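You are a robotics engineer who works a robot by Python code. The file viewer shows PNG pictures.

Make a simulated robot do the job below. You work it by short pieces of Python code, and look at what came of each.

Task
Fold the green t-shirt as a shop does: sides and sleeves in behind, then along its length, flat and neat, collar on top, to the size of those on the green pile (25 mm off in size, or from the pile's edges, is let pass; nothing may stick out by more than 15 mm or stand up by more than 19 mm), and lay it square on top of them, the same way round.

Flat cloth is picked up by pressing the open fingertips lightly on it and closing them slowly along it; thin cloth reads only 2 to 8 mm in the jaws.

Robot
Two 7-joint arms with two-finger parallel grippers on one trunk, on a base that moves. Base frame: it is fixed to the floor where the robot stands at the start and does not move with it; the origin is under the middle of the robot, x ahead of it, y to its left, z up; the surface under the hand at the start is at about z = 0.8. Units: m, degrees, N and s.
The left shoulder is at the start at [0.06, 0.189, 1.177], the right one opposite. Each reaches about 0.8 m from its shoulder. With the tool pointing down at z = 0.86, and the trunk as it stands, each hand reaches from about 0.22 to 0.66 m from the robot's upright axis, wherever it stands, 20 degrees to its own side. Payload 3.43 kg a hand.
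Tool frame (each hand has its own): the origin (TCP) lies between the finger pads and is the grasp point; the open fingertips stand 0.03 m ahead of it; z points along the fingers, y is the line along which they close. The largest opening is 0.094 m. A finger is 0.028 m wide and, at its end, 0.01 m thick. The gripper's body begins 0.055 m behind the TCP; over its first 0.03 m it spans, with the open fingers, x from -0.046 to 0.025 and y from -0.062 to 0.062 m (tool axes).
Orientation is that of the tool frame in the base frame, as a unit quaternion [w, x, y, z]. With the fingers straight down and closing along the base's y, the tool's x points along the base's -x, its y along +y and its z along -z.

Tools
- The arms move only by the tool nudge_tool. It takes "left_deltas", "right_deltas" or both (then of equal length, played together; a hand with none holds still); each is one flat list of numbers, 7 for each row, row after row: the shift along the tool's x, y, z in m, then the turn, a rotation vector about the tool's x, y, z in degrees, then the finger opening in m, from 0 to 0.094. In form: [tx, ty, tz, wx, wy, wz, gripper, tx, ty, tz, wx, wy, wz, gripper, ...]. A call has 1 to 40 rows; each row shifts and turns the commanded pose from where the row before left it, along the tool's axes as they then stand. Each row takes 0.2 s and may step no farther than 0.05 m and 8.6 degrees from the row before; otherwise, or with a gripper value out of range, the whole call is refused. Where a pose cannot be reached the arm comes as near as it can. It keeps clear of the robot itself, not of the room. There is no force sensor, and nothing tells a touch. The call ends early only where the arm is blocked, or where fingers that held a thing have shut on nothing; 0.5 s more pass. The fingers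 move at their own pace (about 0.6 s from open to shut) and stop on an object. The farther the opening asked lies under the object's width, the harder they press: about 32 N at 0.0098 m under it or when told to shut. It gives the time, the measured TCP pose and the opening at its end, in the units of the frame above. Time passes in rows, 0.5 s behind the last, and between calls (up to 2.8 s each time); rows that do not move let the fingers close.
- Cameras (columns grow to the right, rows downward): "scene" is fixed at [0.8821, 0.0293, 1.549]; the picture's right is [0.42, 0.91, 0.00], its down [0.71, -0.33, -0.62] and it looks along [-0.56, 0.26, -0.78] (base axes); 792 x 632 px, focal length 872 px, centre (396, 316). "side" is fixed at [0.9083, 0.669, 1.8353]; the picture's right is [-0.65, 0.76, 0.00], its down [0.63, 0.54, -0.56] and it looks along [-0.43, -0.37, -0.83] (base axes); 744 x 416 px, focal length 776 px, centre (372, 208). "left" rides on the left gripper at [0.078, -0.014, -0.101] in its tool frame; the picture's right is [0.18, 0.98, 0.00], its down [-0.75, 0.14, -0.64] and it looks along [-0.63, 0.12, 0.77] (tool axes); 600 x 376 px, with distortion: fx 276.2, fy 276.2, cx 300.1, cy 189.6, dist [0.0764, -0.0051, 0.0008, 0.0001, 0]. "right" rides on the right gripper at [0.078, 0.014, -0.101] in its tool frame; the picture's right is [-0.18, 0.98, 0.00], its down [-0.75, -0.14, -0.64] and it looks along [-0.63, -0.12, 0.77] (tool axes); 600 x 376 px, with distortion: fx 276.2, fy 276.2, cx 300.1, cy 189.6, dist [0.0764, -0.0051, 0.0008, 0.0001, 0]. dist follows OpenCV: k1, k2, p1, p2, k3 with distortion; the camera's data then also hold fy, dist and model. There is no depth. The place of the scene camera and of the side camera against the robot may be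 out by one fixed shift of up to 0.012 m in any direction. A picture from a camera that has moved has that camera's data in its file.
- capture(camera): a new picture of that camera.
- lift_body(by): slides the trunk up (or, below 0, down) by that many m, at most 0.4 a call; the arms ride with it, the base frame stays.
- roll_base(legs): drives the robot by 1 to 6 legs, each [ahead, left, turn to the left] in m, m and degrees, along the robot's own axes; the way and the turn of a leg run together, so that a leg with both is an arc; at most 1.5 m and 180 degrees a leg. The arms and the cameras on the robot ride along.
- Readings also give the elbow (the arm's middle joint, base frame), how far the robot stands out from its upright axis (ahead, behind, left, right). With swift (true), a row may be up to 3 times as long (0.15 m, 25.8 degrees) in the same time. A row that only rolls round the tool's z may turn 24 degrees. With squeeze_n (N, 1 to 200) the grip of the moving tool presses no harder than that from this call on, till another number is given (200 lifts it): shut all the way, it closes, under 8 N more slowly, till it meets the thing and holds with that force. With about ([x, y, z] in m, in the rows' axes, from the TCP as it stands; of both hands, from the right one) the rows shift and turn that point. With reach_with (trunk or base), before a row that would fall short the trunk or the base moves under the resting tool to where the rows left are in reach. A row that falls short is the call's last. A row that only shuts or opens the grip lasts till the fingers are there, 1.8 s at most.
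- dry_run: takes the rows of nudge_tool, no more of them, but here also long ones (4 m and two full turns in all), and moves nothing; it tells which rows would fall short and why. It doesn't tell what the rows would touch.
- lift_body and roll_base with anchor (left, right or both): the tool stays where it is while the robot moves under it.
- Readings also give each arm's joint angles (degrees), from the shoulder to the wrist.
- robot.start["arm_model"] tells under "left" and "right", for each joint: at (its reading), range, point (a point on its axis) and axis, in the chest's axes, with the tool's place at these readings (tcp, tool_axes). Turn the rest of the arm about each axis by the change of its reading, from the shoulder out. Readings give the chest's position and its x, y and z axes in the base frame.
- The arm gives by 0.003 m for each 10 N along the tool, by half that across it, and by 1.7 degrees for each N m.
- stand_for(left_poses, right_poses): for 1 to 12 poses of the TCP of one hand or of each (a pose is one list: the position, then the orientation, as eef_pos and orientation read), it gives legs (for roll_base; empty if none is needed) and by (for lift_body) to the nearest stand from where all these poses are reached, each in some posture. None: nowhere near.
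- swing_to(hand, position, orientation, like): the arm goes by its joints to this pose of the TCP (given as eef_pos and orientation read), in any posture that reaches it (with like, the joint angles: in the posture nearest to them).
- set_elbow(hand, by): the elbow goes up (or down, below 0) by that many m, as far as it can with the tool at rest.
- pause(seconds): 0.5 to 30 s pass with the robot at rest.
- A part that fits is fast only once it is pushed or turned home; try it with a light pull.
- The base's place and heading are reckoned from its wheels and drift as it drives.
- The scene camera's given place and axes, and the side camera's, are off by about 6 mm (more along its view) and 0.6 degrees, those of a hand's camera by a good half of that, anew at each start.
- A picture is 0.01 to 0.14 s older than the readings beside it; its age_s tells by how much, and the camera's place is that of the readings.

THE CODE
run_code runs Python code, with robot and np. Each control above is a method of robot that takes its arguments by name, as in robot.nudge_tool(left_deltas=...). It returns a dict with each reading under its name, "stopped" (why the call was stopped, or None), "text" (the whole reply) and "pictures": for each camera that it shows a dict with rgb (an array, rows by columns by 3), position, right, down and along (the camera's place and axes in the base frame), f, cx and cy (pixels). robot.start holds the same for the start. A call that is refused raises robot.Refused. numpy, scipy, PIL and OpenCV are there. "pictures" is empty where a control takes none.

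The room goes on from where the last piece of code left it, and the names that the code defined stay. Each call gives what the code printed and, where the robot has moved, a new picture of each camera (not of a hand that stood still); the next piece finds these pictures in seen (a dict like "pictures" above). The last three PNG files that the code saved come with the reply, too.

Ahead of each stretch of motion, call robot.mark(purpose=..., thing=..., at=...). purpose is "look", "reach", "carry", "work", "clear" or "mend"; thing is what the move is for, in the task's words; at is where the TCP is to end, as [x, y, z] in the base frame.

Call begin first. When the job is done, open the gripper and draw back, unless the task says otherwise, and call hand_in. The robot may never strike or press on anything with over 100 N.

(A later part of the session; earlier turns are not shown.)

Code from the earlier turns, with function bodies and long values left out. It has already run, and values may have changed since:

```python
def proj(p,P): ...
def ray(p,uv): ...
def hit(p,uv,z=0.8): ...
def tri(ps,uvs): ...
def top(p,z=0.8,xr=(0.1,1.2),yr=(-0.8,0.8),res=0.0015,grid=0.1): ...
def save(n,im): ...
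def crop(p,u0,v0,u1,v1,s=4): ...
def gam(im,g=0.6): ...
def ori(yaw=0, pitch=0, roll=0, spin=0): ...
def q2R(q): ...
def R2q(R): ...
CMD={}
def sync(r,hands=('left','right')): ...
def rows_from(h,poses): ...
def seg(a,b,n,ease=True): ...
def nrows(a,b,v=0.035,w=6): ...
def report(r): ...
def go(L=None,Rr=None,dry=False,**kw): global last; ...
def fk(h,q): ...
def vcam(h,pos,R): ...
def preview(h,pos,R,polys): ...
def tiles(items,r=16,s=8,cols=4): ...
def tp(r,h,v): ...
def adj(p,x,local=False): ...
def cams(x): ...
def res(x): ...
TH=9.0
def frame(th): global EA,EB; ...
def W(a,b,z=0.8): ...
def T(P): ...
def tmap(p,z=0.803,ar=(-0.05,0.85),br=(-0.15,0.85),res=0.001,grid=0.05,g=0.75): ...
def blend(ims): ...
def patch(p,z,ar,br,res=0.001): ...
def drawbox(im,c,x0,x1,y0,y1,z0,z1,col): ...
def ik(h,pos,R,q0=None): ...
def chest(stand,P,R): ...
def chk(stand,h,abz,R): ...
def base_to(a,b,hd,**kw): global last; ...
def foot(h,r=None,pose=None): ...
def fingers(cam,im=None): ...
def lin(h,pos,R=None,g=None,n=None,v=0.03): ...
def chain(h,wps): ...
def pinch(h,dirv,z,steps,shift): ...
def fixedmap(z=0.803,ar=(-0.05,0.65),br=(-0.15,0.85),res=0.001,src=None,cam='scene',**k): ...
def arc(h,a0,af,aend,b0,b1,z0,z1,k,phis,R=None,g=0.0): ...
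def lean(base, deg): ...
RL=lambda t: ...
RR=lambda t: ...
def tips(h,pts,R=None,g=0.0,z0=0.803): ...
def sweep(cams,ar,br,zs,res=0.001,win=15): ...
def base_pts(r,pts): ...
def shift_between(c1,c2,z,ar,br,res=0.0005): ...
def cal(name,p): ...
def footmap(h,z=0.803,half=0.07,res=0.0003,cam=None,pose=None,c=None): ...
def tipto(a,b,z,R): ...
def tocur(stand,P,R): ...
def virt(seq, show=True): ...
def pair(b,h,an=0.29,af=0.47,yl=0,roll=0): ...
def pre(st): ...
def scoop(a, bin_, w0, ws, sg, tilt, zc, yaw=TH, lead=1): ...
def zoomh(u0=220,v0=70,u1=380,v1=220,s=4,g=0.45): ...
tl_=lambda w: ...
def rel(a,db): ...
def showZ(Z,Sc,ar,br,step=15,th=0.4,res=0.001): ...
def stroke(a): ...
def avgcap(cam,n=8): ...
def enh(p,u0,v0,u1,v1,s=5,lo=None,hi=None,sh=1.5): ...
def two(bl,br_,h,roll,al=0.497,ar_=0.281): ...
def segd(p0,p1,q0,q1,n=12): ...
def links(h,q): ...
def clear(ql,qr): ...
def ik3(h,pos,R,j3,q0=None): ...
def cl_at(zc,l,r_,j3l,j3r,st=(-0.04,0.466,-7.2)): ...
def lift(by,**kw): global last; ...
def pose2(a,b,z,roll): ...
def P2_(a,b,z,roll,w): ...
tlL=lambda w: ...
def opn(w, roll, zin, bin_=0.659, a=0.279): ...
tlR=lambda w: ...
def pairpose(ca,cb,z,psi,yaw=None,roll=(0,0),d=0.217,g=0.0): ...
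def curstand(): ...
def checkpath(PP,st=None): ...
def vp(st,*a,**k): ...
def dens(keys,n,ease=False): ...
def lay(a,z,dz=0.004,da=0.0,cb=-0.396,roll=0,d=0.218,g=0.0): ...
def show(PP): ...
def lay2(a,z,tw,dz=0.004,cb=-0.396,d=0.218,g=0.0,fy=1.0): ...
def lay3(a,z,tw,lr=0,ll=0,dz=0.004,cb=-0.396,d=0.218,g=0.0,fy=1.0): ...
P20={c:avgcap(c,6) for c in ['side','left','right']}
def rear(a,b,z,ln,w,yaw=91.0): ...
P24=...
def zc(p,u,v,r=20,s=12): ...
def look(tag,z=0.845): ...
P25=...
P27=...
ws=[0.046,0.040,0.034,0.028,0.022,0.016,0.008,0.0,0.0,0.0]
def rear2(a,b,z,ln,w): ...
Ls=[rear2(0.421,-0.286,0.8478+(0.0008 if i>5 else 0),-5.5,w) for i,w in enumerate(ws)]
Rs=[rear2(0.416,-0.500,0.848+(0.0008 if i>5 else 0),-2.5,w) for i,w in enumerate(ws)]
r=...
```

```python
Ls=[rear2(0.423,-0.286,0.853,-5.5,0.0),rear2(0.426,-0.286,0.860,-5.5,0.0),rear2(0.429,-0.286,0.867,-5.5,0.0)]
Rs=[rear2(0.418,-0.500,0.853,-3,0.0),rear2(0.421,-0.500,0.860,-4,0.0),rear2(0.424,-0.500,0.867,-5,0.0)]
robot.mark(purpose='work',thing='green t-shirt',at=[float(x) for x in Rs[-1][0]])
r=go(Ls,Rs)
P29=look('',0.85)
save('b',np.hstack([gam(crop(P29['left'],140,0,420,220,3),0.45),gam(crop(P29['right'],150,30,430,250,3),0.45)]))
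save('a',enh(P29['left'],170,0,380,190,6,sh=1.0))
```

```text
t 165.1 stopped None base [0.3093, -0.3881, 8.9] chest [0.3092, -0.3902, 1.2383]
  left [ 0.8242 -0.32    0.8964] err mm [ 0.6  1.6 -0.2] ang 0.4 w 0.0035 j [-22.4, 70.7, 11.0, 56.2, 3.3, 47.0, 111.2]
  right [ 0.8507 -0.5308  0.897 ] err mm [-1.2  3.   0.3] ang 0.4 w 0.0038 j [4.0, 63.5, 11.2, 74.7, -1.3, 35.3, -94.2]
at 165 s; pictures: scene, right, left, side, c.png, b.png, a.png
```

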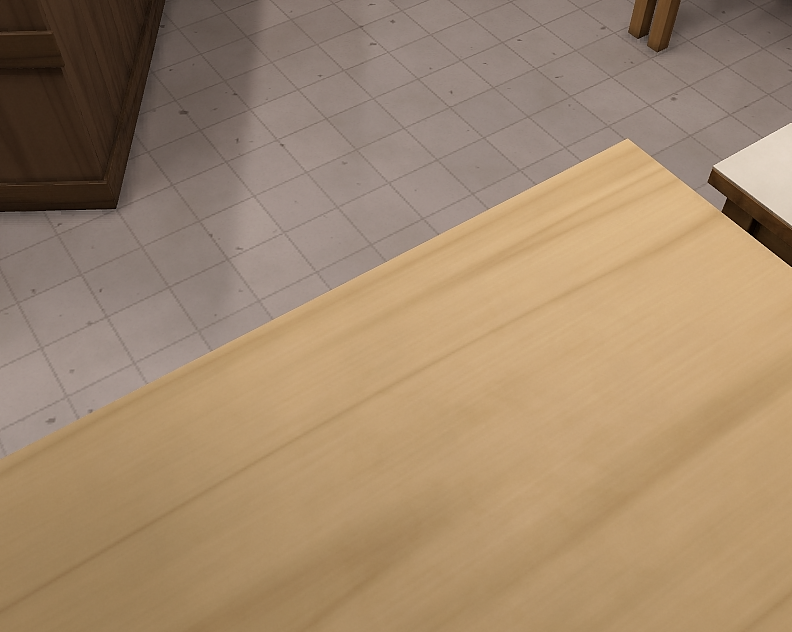

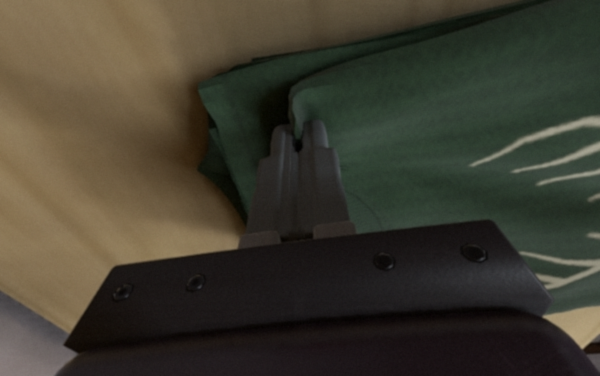

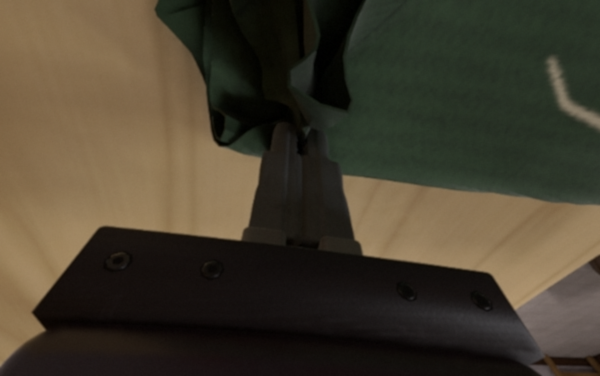

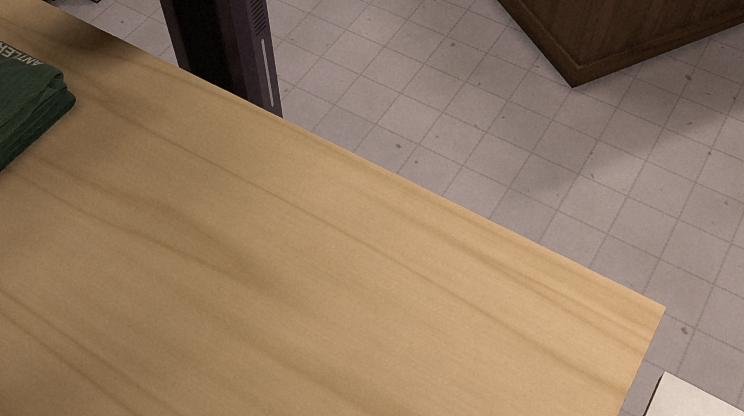

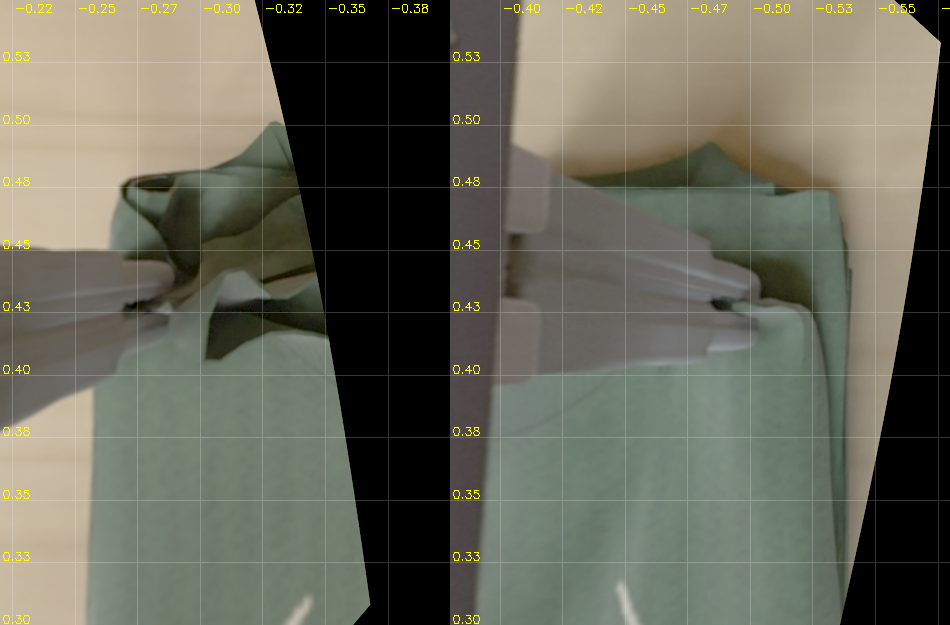

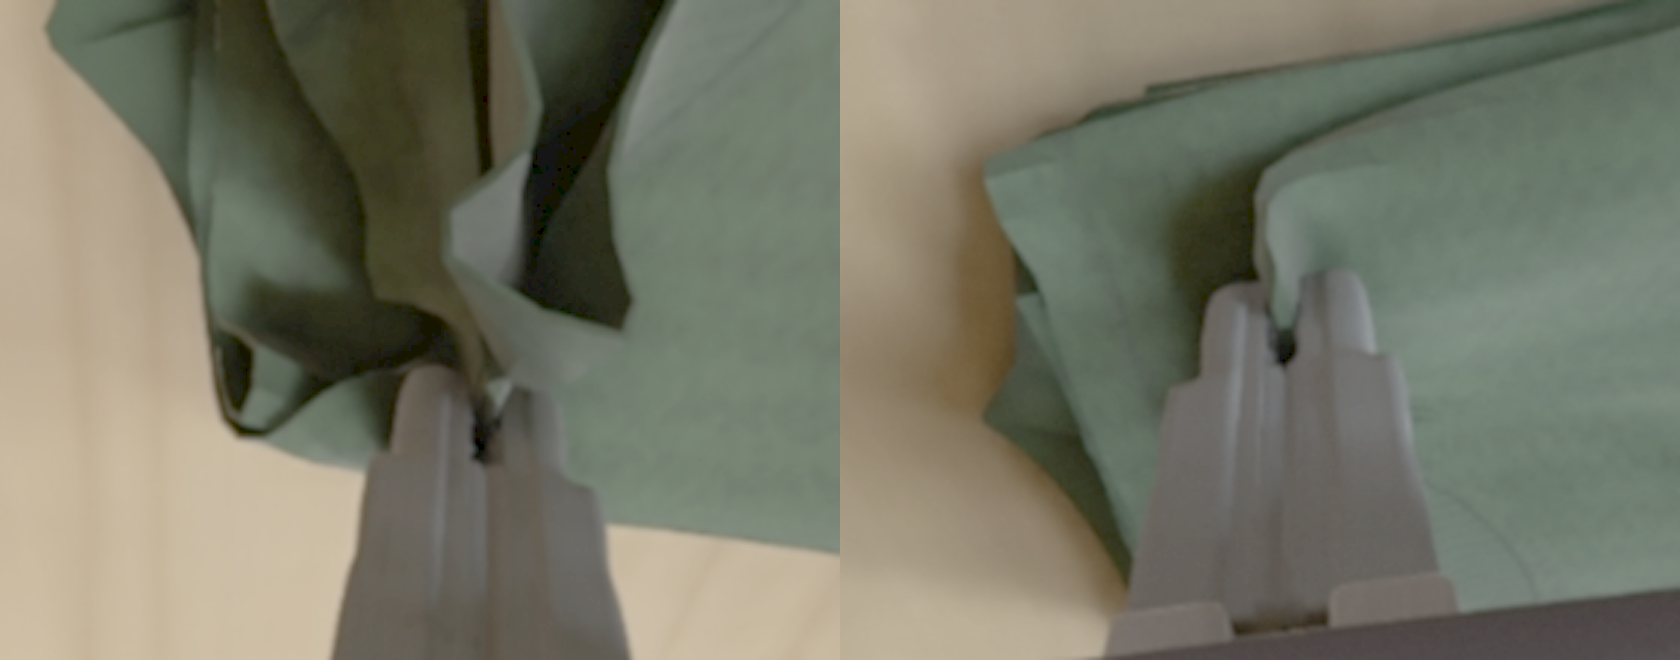

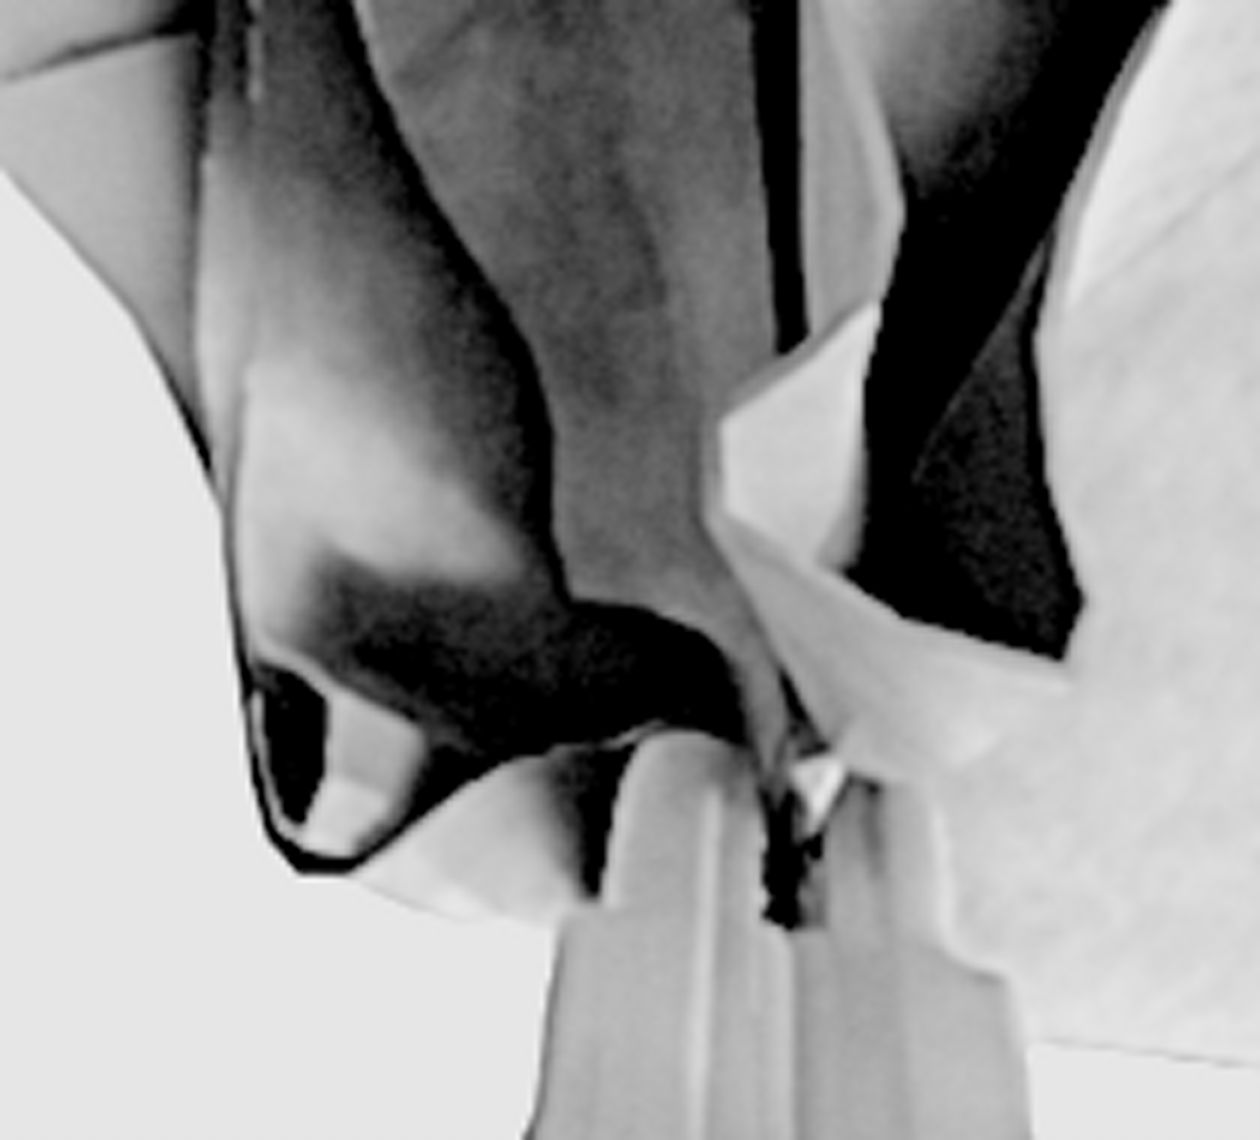

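```python
Ls=[rear2(0.428,-0.286,0.868,-5.5,0.016),rear2(0.428,-0.286,0.868,-5.5,0.016)]
robot.mark(purpose='mend',thing='green t-shirt',at=[float(x) for x in Ls[-1][0]])
r=go(Ls,None)
P30={'left':avgcap('left',10)}
save('b',gam(crop(P30['left'],170,0,400,200,5),0.42))
save('a',enh(P30['left'],170,0,400,200,5,sh=1.0))
```

```text
t 166.0 stopped None base [0.3093, -0.3881, 8.9] chest [0.3094, -0.3903, 1.2383]
  left [ 0.829  -0.3196  0.897 ] err mm [ 1.   1.2 -0.1] ang 0.4 w 0.0157 j [-22.3, 71.9, 10.1, 54.7, 3.2, 48.3, 111.2]
  right [ 0.851  -0.5309  0.8972] err mm [-0.9  2.9  0.5] ang 0.4 w 0.0038 j [4.0, 63.5, 11.2, 74.7, -1.2, 35.4, -94.2]
at 166 s; pictures: scene, left, side, b.png, a.png
```

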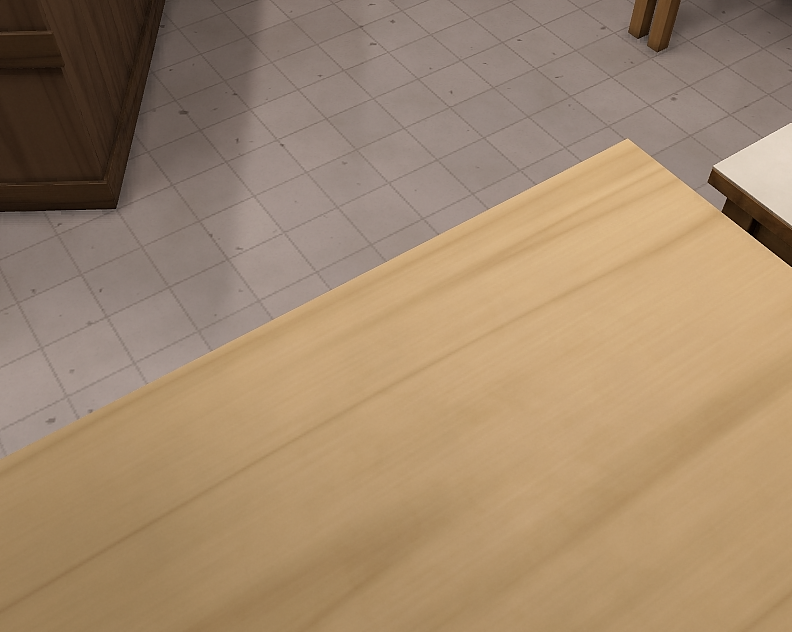

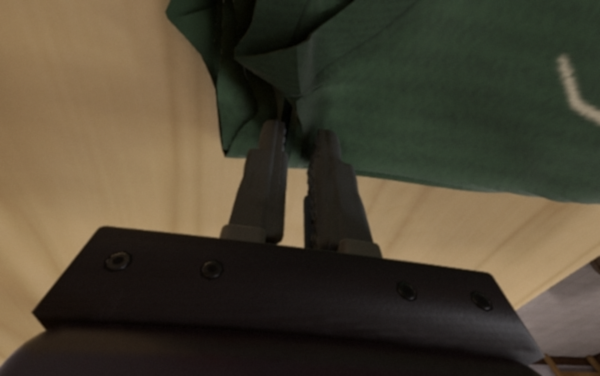

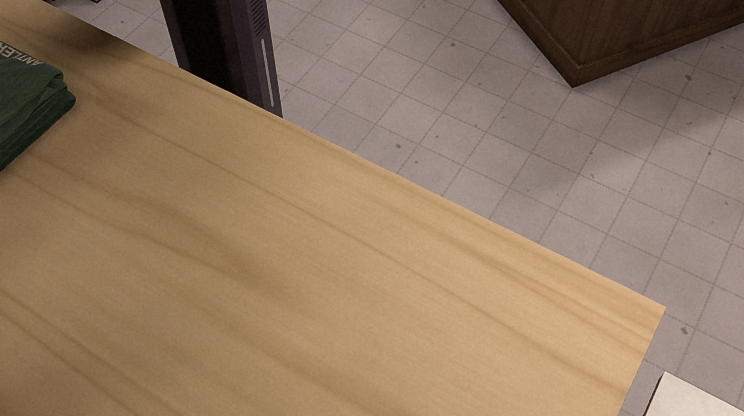

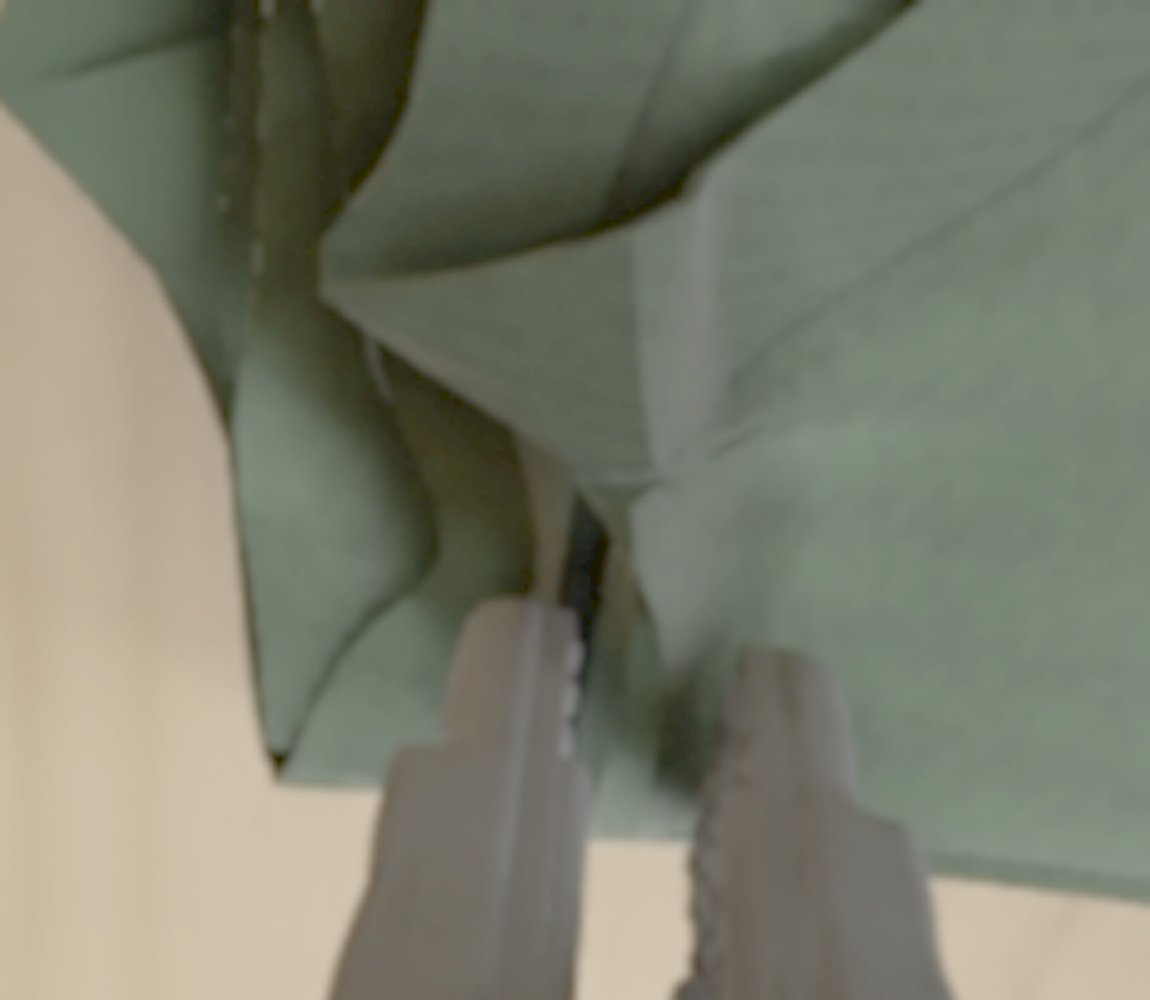

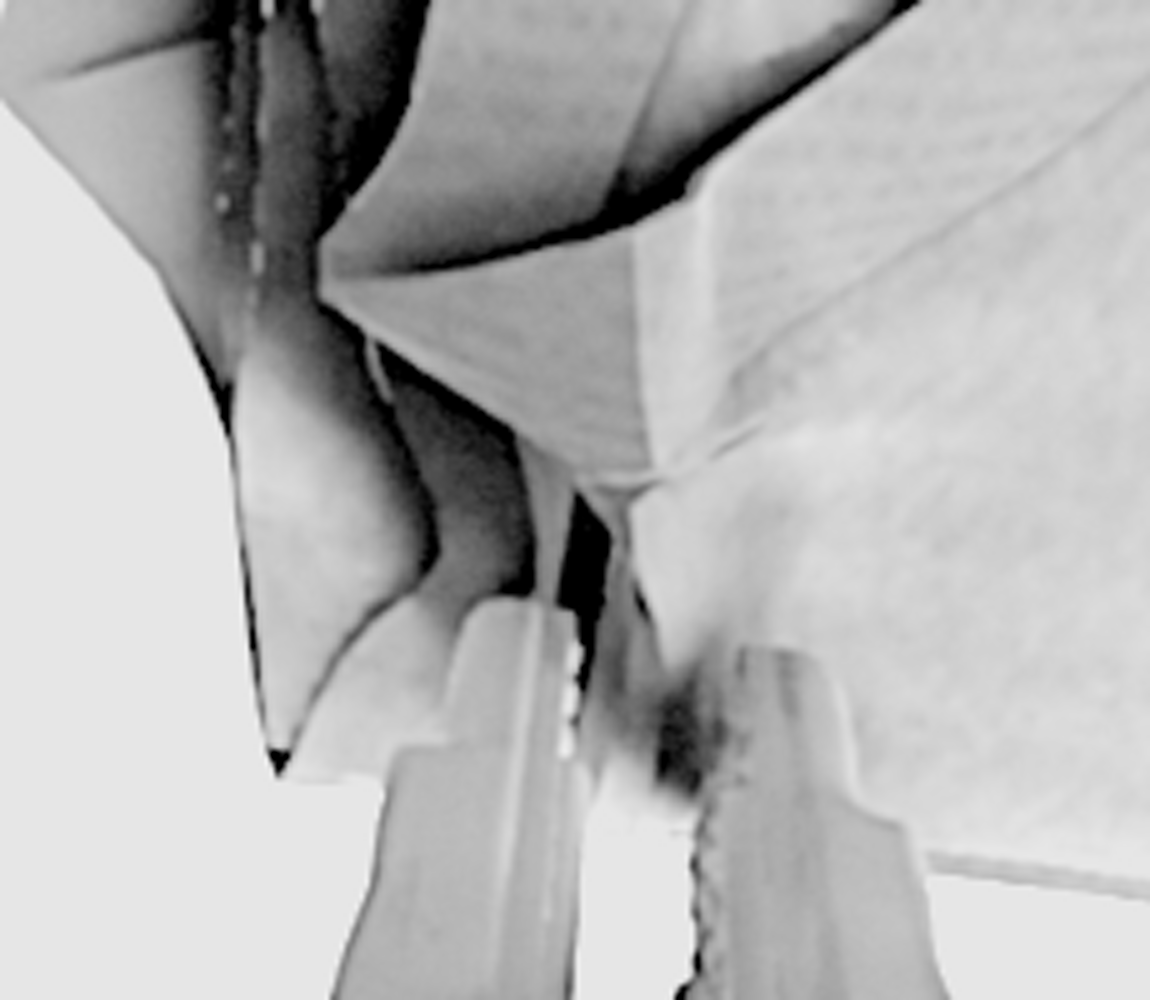

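```python
Lc=P30['left']; print(np.round(T(Lc['position']),3))
for nm,uv in [('tip',(170+322/5-.4,288/5-.4)),('crease L',(170+655/5-.4,465/5-.4)),('crease R',(170+635/5-.4,230/5-.4)),('seam end',(170+578/5-.4,480/5-.4)),('ridge',(170+535/5-.4,520/5-.4)),('hem edge',(170+435/5-.4,550/5-.4))]:
    print(nm,[np.round(T(hit(Lc,uv,z)),3).tolist() for z in (0.85,0.86,0.87,0.88,0.89)])
print([np.round(T(f),3) for f in foot('left')])
```

```text
[ 0.465 -0.361  0.996]
tip [[0.474, -0.318, 0.85], [0.473, -0.321, 0.86], [0.473, -0.324, 0.87], [0.472, -0.327, 0.88], [0.471, -0.33, 0.89]]
crease L [[0.439, -0.307, 0.85], [0.441, -0.311, 0.86], [0.442, -0.315, 0.87], [0.444, -0.318, 0.88], [0.446, -0.322, 0.89]]
crease R [[0.445, -0.329, 0.85], [0.447, -0.331, 0.86], [0.448, -0.333, 0.87], [0.449, -0.335, 0.88], [0.451, -0.338, 0.89]]
seam end [[0.447, -0.304, 0.85], [0.448, -0.308, 0.86], [0.449, -0.312, 0.87], [0.45, -0.316, 0.88], [0.452, -0.32, 0.89]]
ridge [[0.451, -0.299, 0.85], [0.452, -0.303, 0.86], [0.453, -0.308, 0.87], [0.454, -0.312, 0.88], [0.454, -0.316, 0.89]]
hem edge [[0.461, -0.294, 0.85], [0.461, -0.299, 0.86], [0.461, -0.303, 0.87], [0.462, -0.308, 0.88], [0.462, -0.312, 0.89]]
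[array([[ 0.445, -0.271,  0.866],
       [ 0.445, -0.299,  0.866],
       [ 0.455, -0.299,  0.865],
       [ 0.455, -0.271,  0.865]]), array([[ 0.429, -0.271,  0.868],
       [ 0.429, -0.299,  0.868],
       [ 0.42 , -0.299,  0.869],
       [ 0.419, -0.271,  0.869]])]
at 166 s; pictures: none, as the robot has not moved
```

```python
Ls=[rear2(0.425,-0.286,0.875,-4,0.04),rear2(0.422,-0.287,0.879,-2,0.062),rear2(0.421,-0.295,0.879,-1,0.062),rear2(0.421,-0.308,0.878,0,0.062),rear2(0.421,-0.316,0.877,0,0.062)]
PP=[(l,CMD['right']) for l in Ls]
checkpath(PP)
r=go(Ls,None,dry=True)
if 'every row' in r['text']:
    robot.mark(purpose='mend',thing='green t-shirt',at=[float(x) for x in Ls[-1][0]])
    r=go(Ls,None)
    P31={'left':avgcap('left',10)}
    save('b',gam(crop(P31['left'],190,20,420,220,5),0.42))
    save('a',enh(P31['left'],190,20,420,220,5,sh=1.0))
```

```text
[-22  72  10  54   2  48 112] [  5  64  11  74  -1  36 -95] 0 0 (60, 'cam', 'hand')
[-23  71  10  54   1  46 113] [  5  64  11  74  -1  36 -95] 0 0 (60, 'cam', 'hand')
[-24  71  10  55   1  45 114] [  5  64  11  74  -1  36 -95] 0 0 (52, 'cam', 'hand')
[-25  71  10  54   0  45 116] [  5  64  11  74  -1  36 -95] 0 0 (39, 'cam', 'hand')
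[-26  72  10  53   0  46 117] [  5  64  11  74  -1  36 -95] 0 0 (31, 'cam', 'hand')
every row is in reach
t 167.8 stopped None base [0.3093, -0.3881, 8.9] chest [0.3094, -0.3903, 1.2383]
  left [ 0.8462 -0.3475  0.9069] err mm [ 0.5  0.5 -0.1] ang 0.3 w 0.0618 j [-25.7, 71.4, 9.8, 53.6, 0.1, 44.9, 116.6]
  right [ 0.8511 -0.5312  0.8971] err mm [-0.8  2.6  0.4] ang 0.4 w 0.0038 j [4.0, 63.6, 11.1, 74.6, -1.2, 35.4, -94.2]
at 168 s; pictures: scene, left, side, b.png, a.png
```

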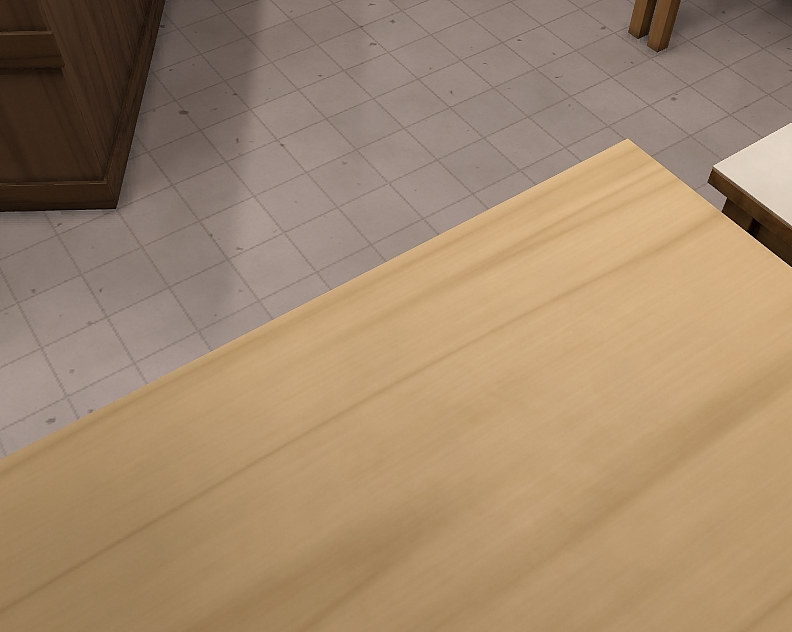

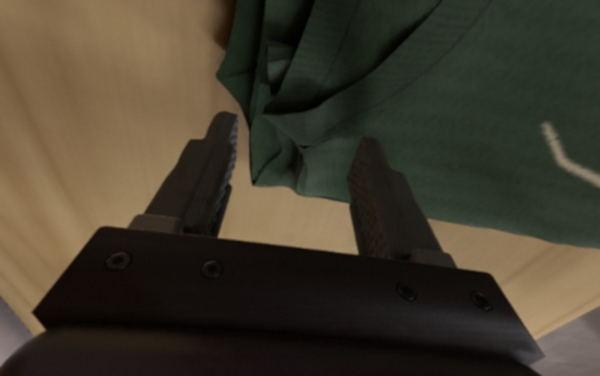

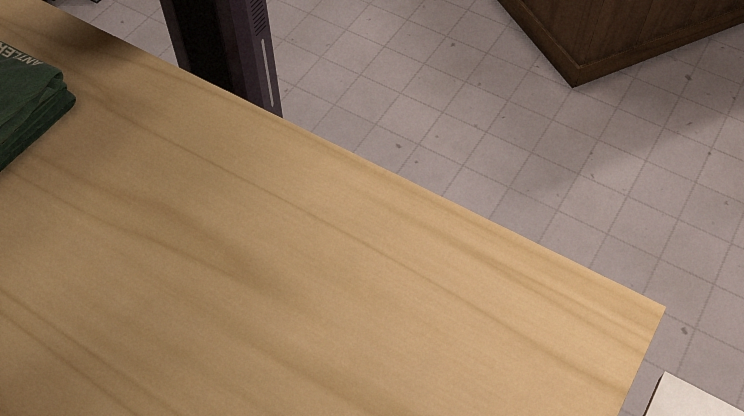

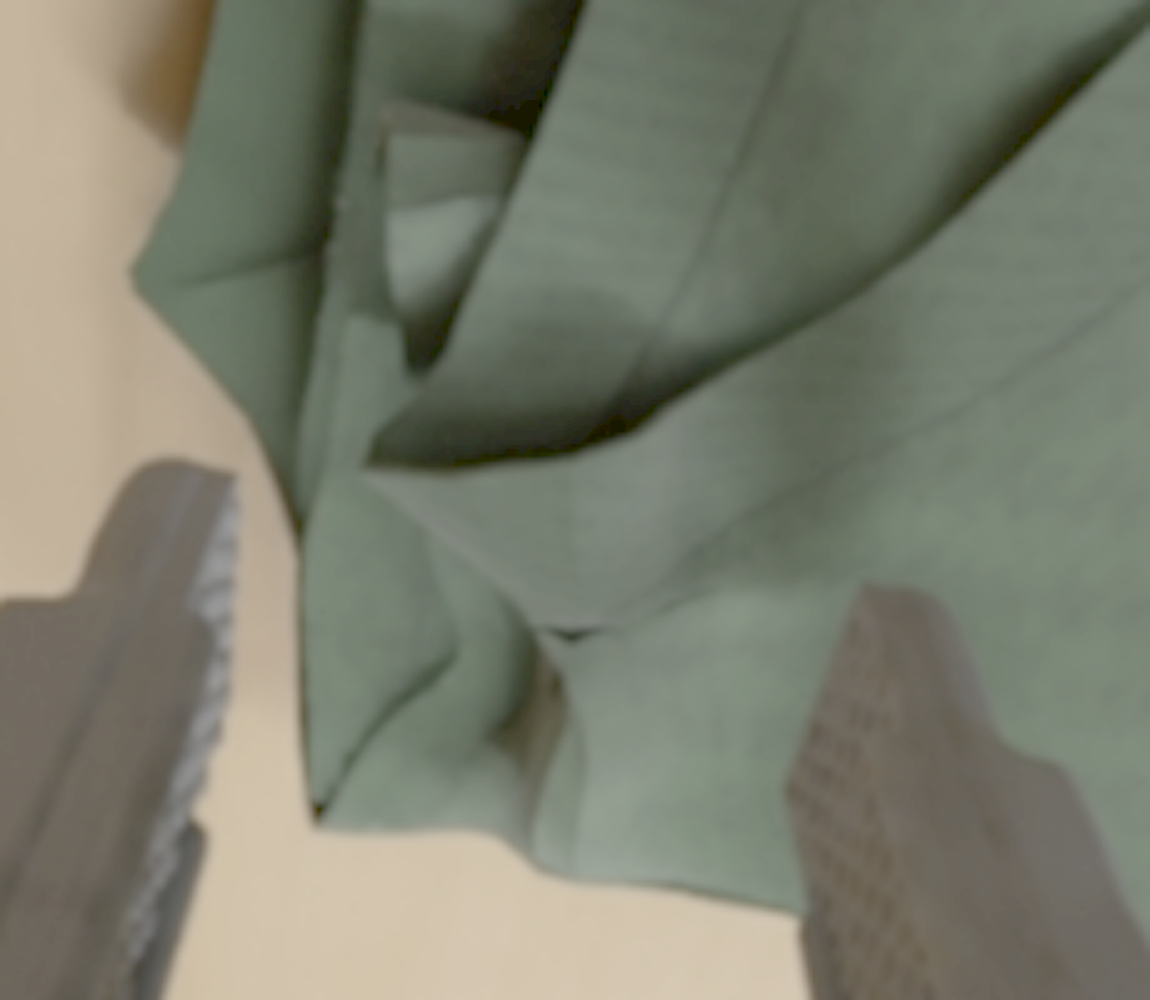

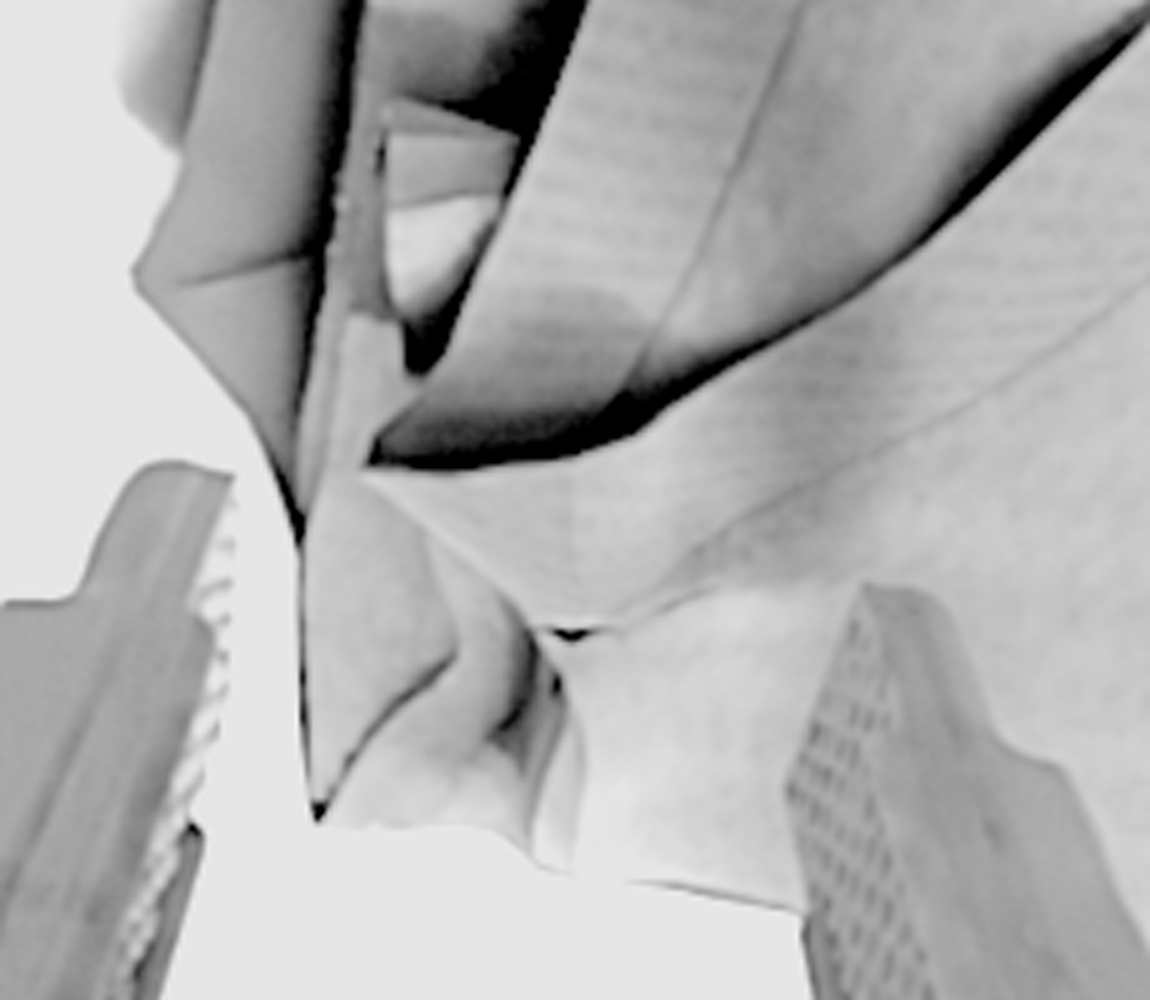

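```python
A_,B_=P30['left'],P31['left']
f0=lambda x,y:np.array((170+x/5-.4,y/5-.4)); f1=lambda x,y:np.array((190+x/5-.4,20+y/5-.4))
for nm,u0,u1 in [('tip',f0(322,288),f1(364,469)),('seam',f0(625,492),f1(572,636)),('crease R',f0(635,230),f1(577,453)),('rib kink',f0(690,195),f1(637,432)),('hem edge',f0(435,560),f1(455,655)),('hem corner',f0(280,778),f1(318,825)),('pile pt',f0(-8,80),f1(133,272)),('back seam',f0(612,212),f1(617,405))]:
    X,e=tri([A_,B_],[u0,u1]); print(nm,np.round(T(X),3),e)
ar=(0.40,0.50); br=(-0.36,-0.25)
Z,Sc=sweep([A_,B_],ar,br,np.arange(0.82,0.895,0.001),win=9); showZ(Z,Sc,ar,br,7,0.5)
save('a',tmap(B_,0.86,(0.35,0.53),(-0.40,-0.23),0.00025,0.025,0.45))
```

```text
tip [ 0.474 -0.32   0.856] [array([-1.9, -0.2]), array([1.5, 0.2])]
seam [ 0.448 -0.315  0.878] [array([-4.3, -1.7]), array([3.4, 1.4])]
crease R [ 0.451 -0.335  0.877] [array([-5.7, -2.5]), array([4.4, 1.9])]
rib kink [ 0.446 -0.337  0.874] [array([-3.8, -1.5]), array([3. , 1.1])]
hem edge [ 0.461 -0.291  0.846] [array([ 0., -0.]), array([0., 0.])]
hem corner [ 0.476 -0.266  0.856] [array([ 0.2, -0. ]), array([-0.1,  0. ])]
pile pt [ 0.51  -0.322  0.815] [array([-0.,  0.]), array([0.1, 0. ])]
back seam [ 0.447 -0.329  0.845] [array([0.3, 0.1]), array([-0.2, -0. ])]
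   b: -250 -257 -264 -271 -278 -285 -292 -299 -306 -313 -320 -327 -334 -341 -348 -355
0.500    .    .    .    .    .    .    .    .   20   29   21   82    .    .    .    .
0.493    .    .    .    .    .    .   20   20   23   33   21    .    .    .    .    .
0.486   20   20   20   20   27   37   20   29   40   49   20   29    .    .    .    .
0.479   31   39   46   53   52   59   64   72   82   91   94    .    .    .    .    .
0.472   40   47   53   59   51   55   60    .    .    .    .    .   44    .    .    .
0.465    .    .    .    .   45   49   53    .    .    .   61   62   44    .    .    .
0.458    .    .    .    .    .    .    .    .    .    .    .   61   65    .    .    .
0.451    .    .    .    .    .    .    .    .    .    .    .   58   63    .    .    .
0.444    .    .    .    .    .    .    .    .    .    .    .   53   57   60    .    .
0.437   20    .    .    .    .    .    .    .    .    .    .    .   53   58    .    .
0.430   37   37    .    .    .    .    .    .    .    .   69    .    .    .    .    .
0.423   37    .    .    .    .    .    .    .    .    .    .    .    .    .    .    .
0.416    .    .    .    .    .    .    .    .    .    .    .    .   64    .    .    .
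0.409    .    .    .    .    .    .    .    .    .    .    .    .   68    .    .    .
0.402    .    .    .    .    .    .    .    .    .    .    .    .   64   64    .    .
at 168 s; pictures: a.png
```

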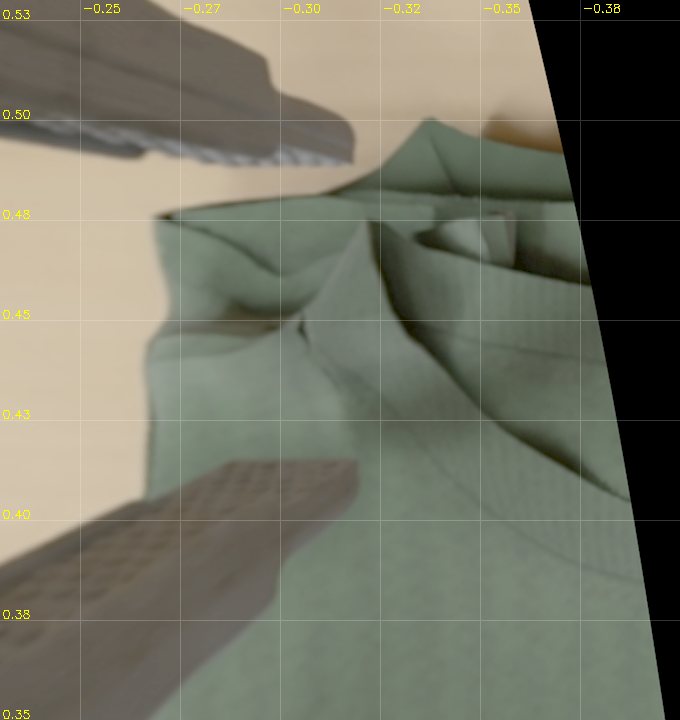

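```python
def mid(a,b,z,ln,w,yaw=91.0):
    R=lean(ori(TH+yaw,0,0),ln); return (tipto(a,b,z,R),R,w)
Ls=[mid(0.452,-0.317,0.866,0,0.062),mid(0.452,-0.318,0.858,0,0.062),mid(0.452,-0.318,0.8555,0,0.054)]+[mid(0.452,-0.318,0.8555,0,w) for w in (0.044,0.034,0.024,0.014,0.0,0.0,0.0)]
robot.mark(purpose='reach',thing='green t-shirt',at=[float(x) for x in Ls[-1][0]])
r=go(Ls,None)
P32={'left':avgcap('left',10)}
save('b',gam(crop(P32['left'],190,0,420,200,5),0.42))
save('a',enh(P32['left'],190,0,420,200,5,sh=1.0))
```

```text
t 171.5 stopped None base [0.3093, -0.3881, 8.9] chest [0.3092, -0.3905, 1.2384]
  left [ 0.8468 -0.3496  0.8853] err mm [ 0.7  0.9 -0.2] ang 0.2 w 0.0032 j [-25.8, 75.5, 9.2, 50.3, 0.2, 44.8, 116.7]
  right [ 0.851  -0.5313  0.8971] err mm [-0.9  2.5  0.4] ang 0.4 w 0.0038 j [4.0, 63.6, 11.1, 74.6, -1.3, 35.4, -94.2]
at 172 s; pictures: scene, left, side, b.png, a.png
```

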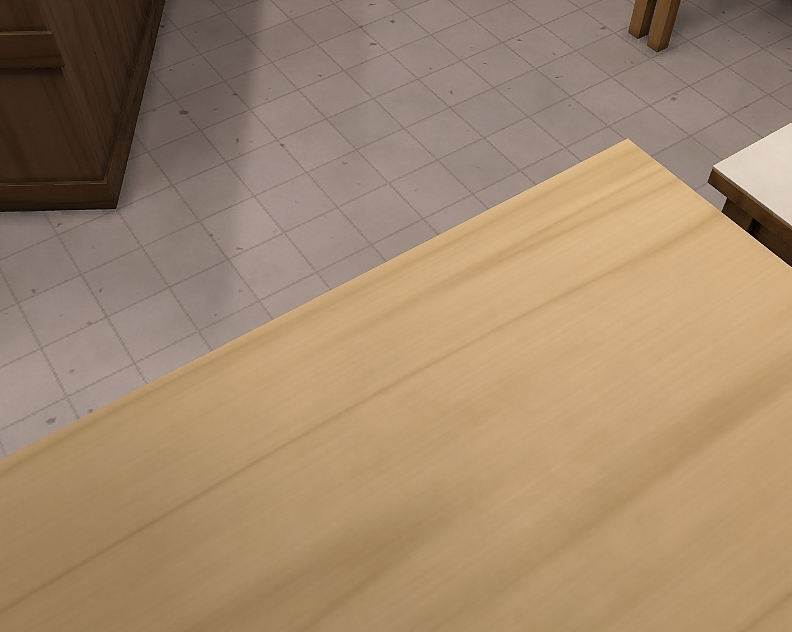

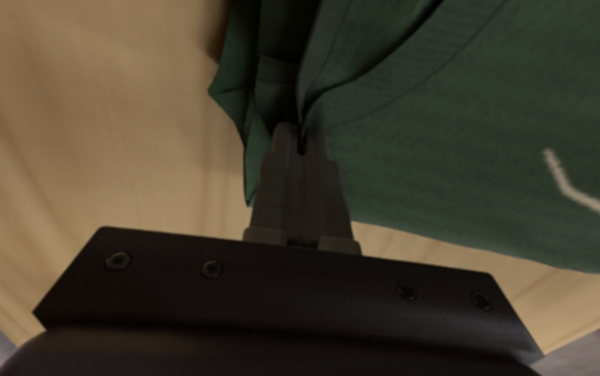

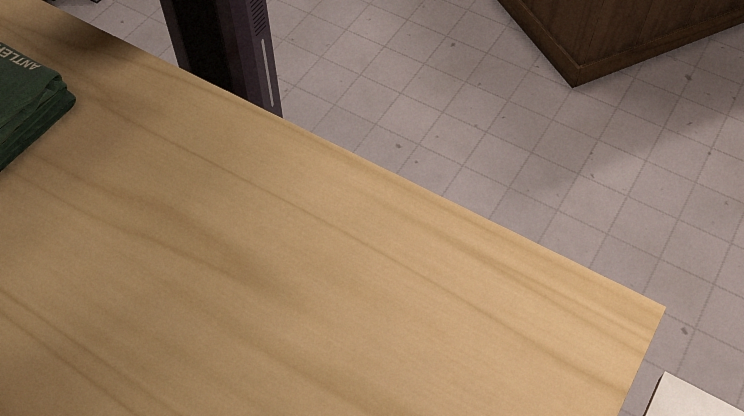

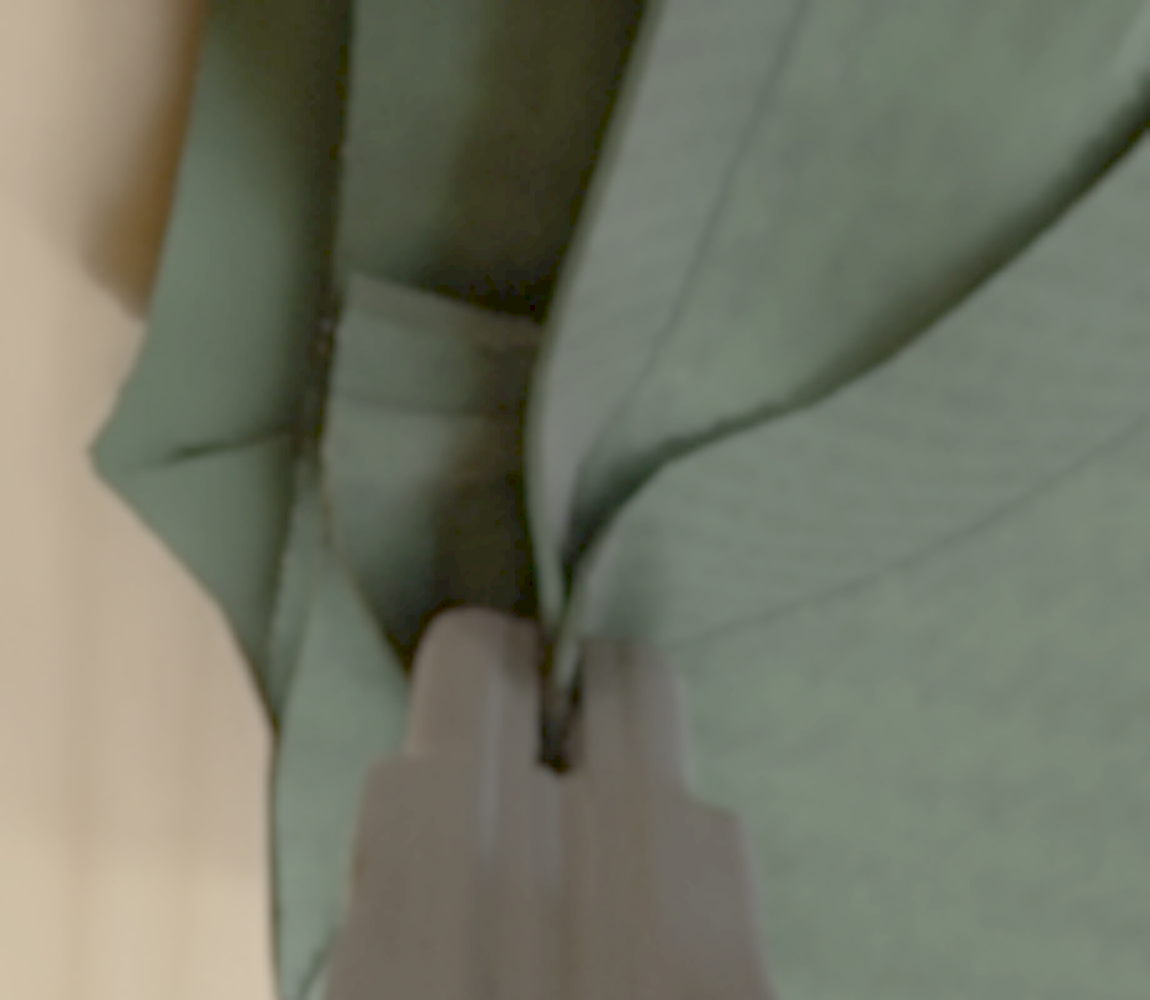

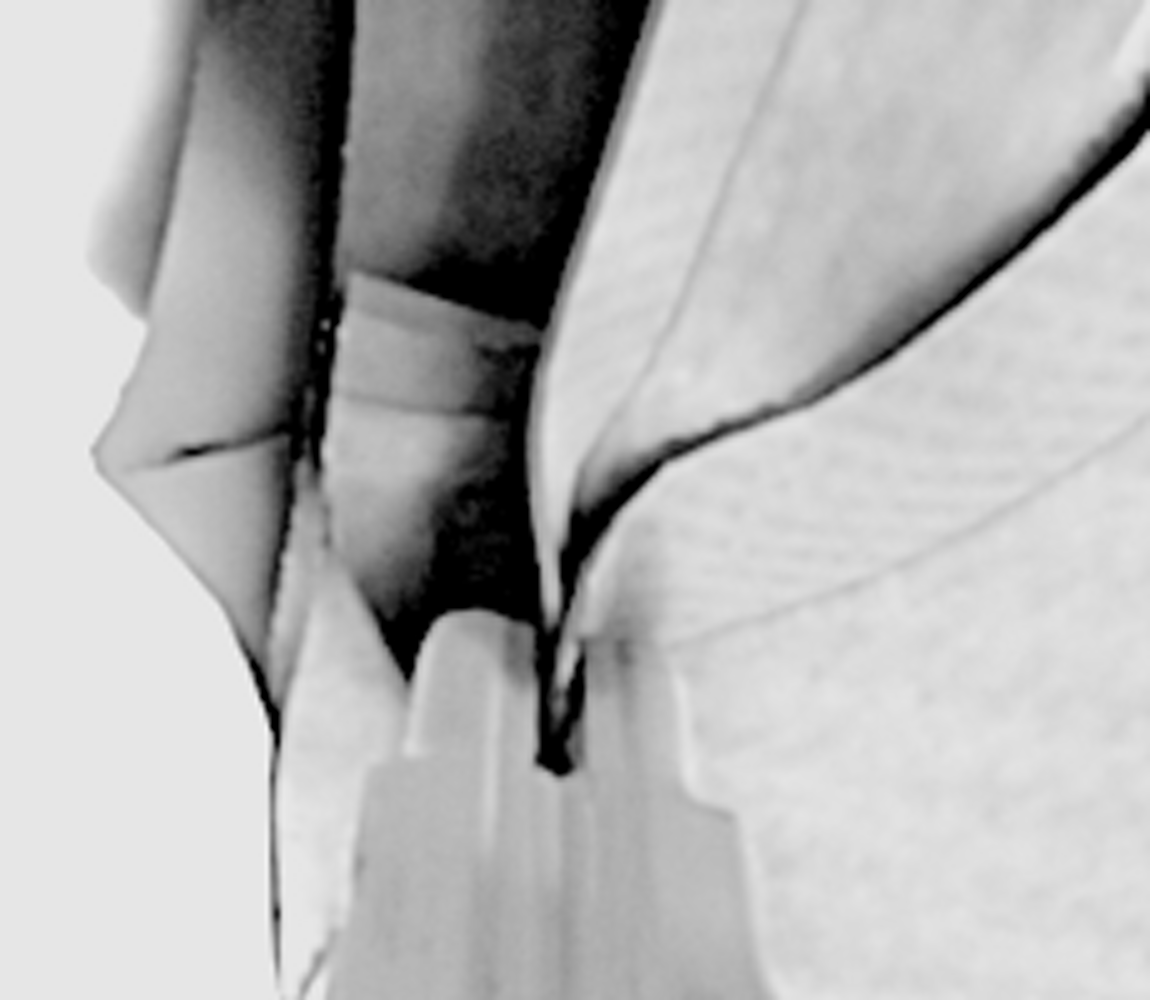

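```python
P32['side']=avgcap('side',8); P32['right']=avgcap('right',8)
save('a',np.hstack([gam(crop(P['side'],0,20,100,170,5),0.5) for P in (P20,P27,P32)]))
def antl(P,h,z=0.862):
    return tmap(P[h],z,(0.2,0.36),(-0.50,-0.30),0.0004,0.02,0.5)
save('b',np.vstack([np.hstack([antl(P,'left') for P in (P27,P32)]),np.hstack([antl(P,'right') for P in (P27,P32)])]))
save('c',np.hstack([tmap(cal('side',P['side']),0.864,(0.10,0.30),(-0.45,-0.20),0.0005,0.025,0.5) for P in (P27,P32)]))
```

```text
at 172 s; pictures: a.png, b.png, c.png
```

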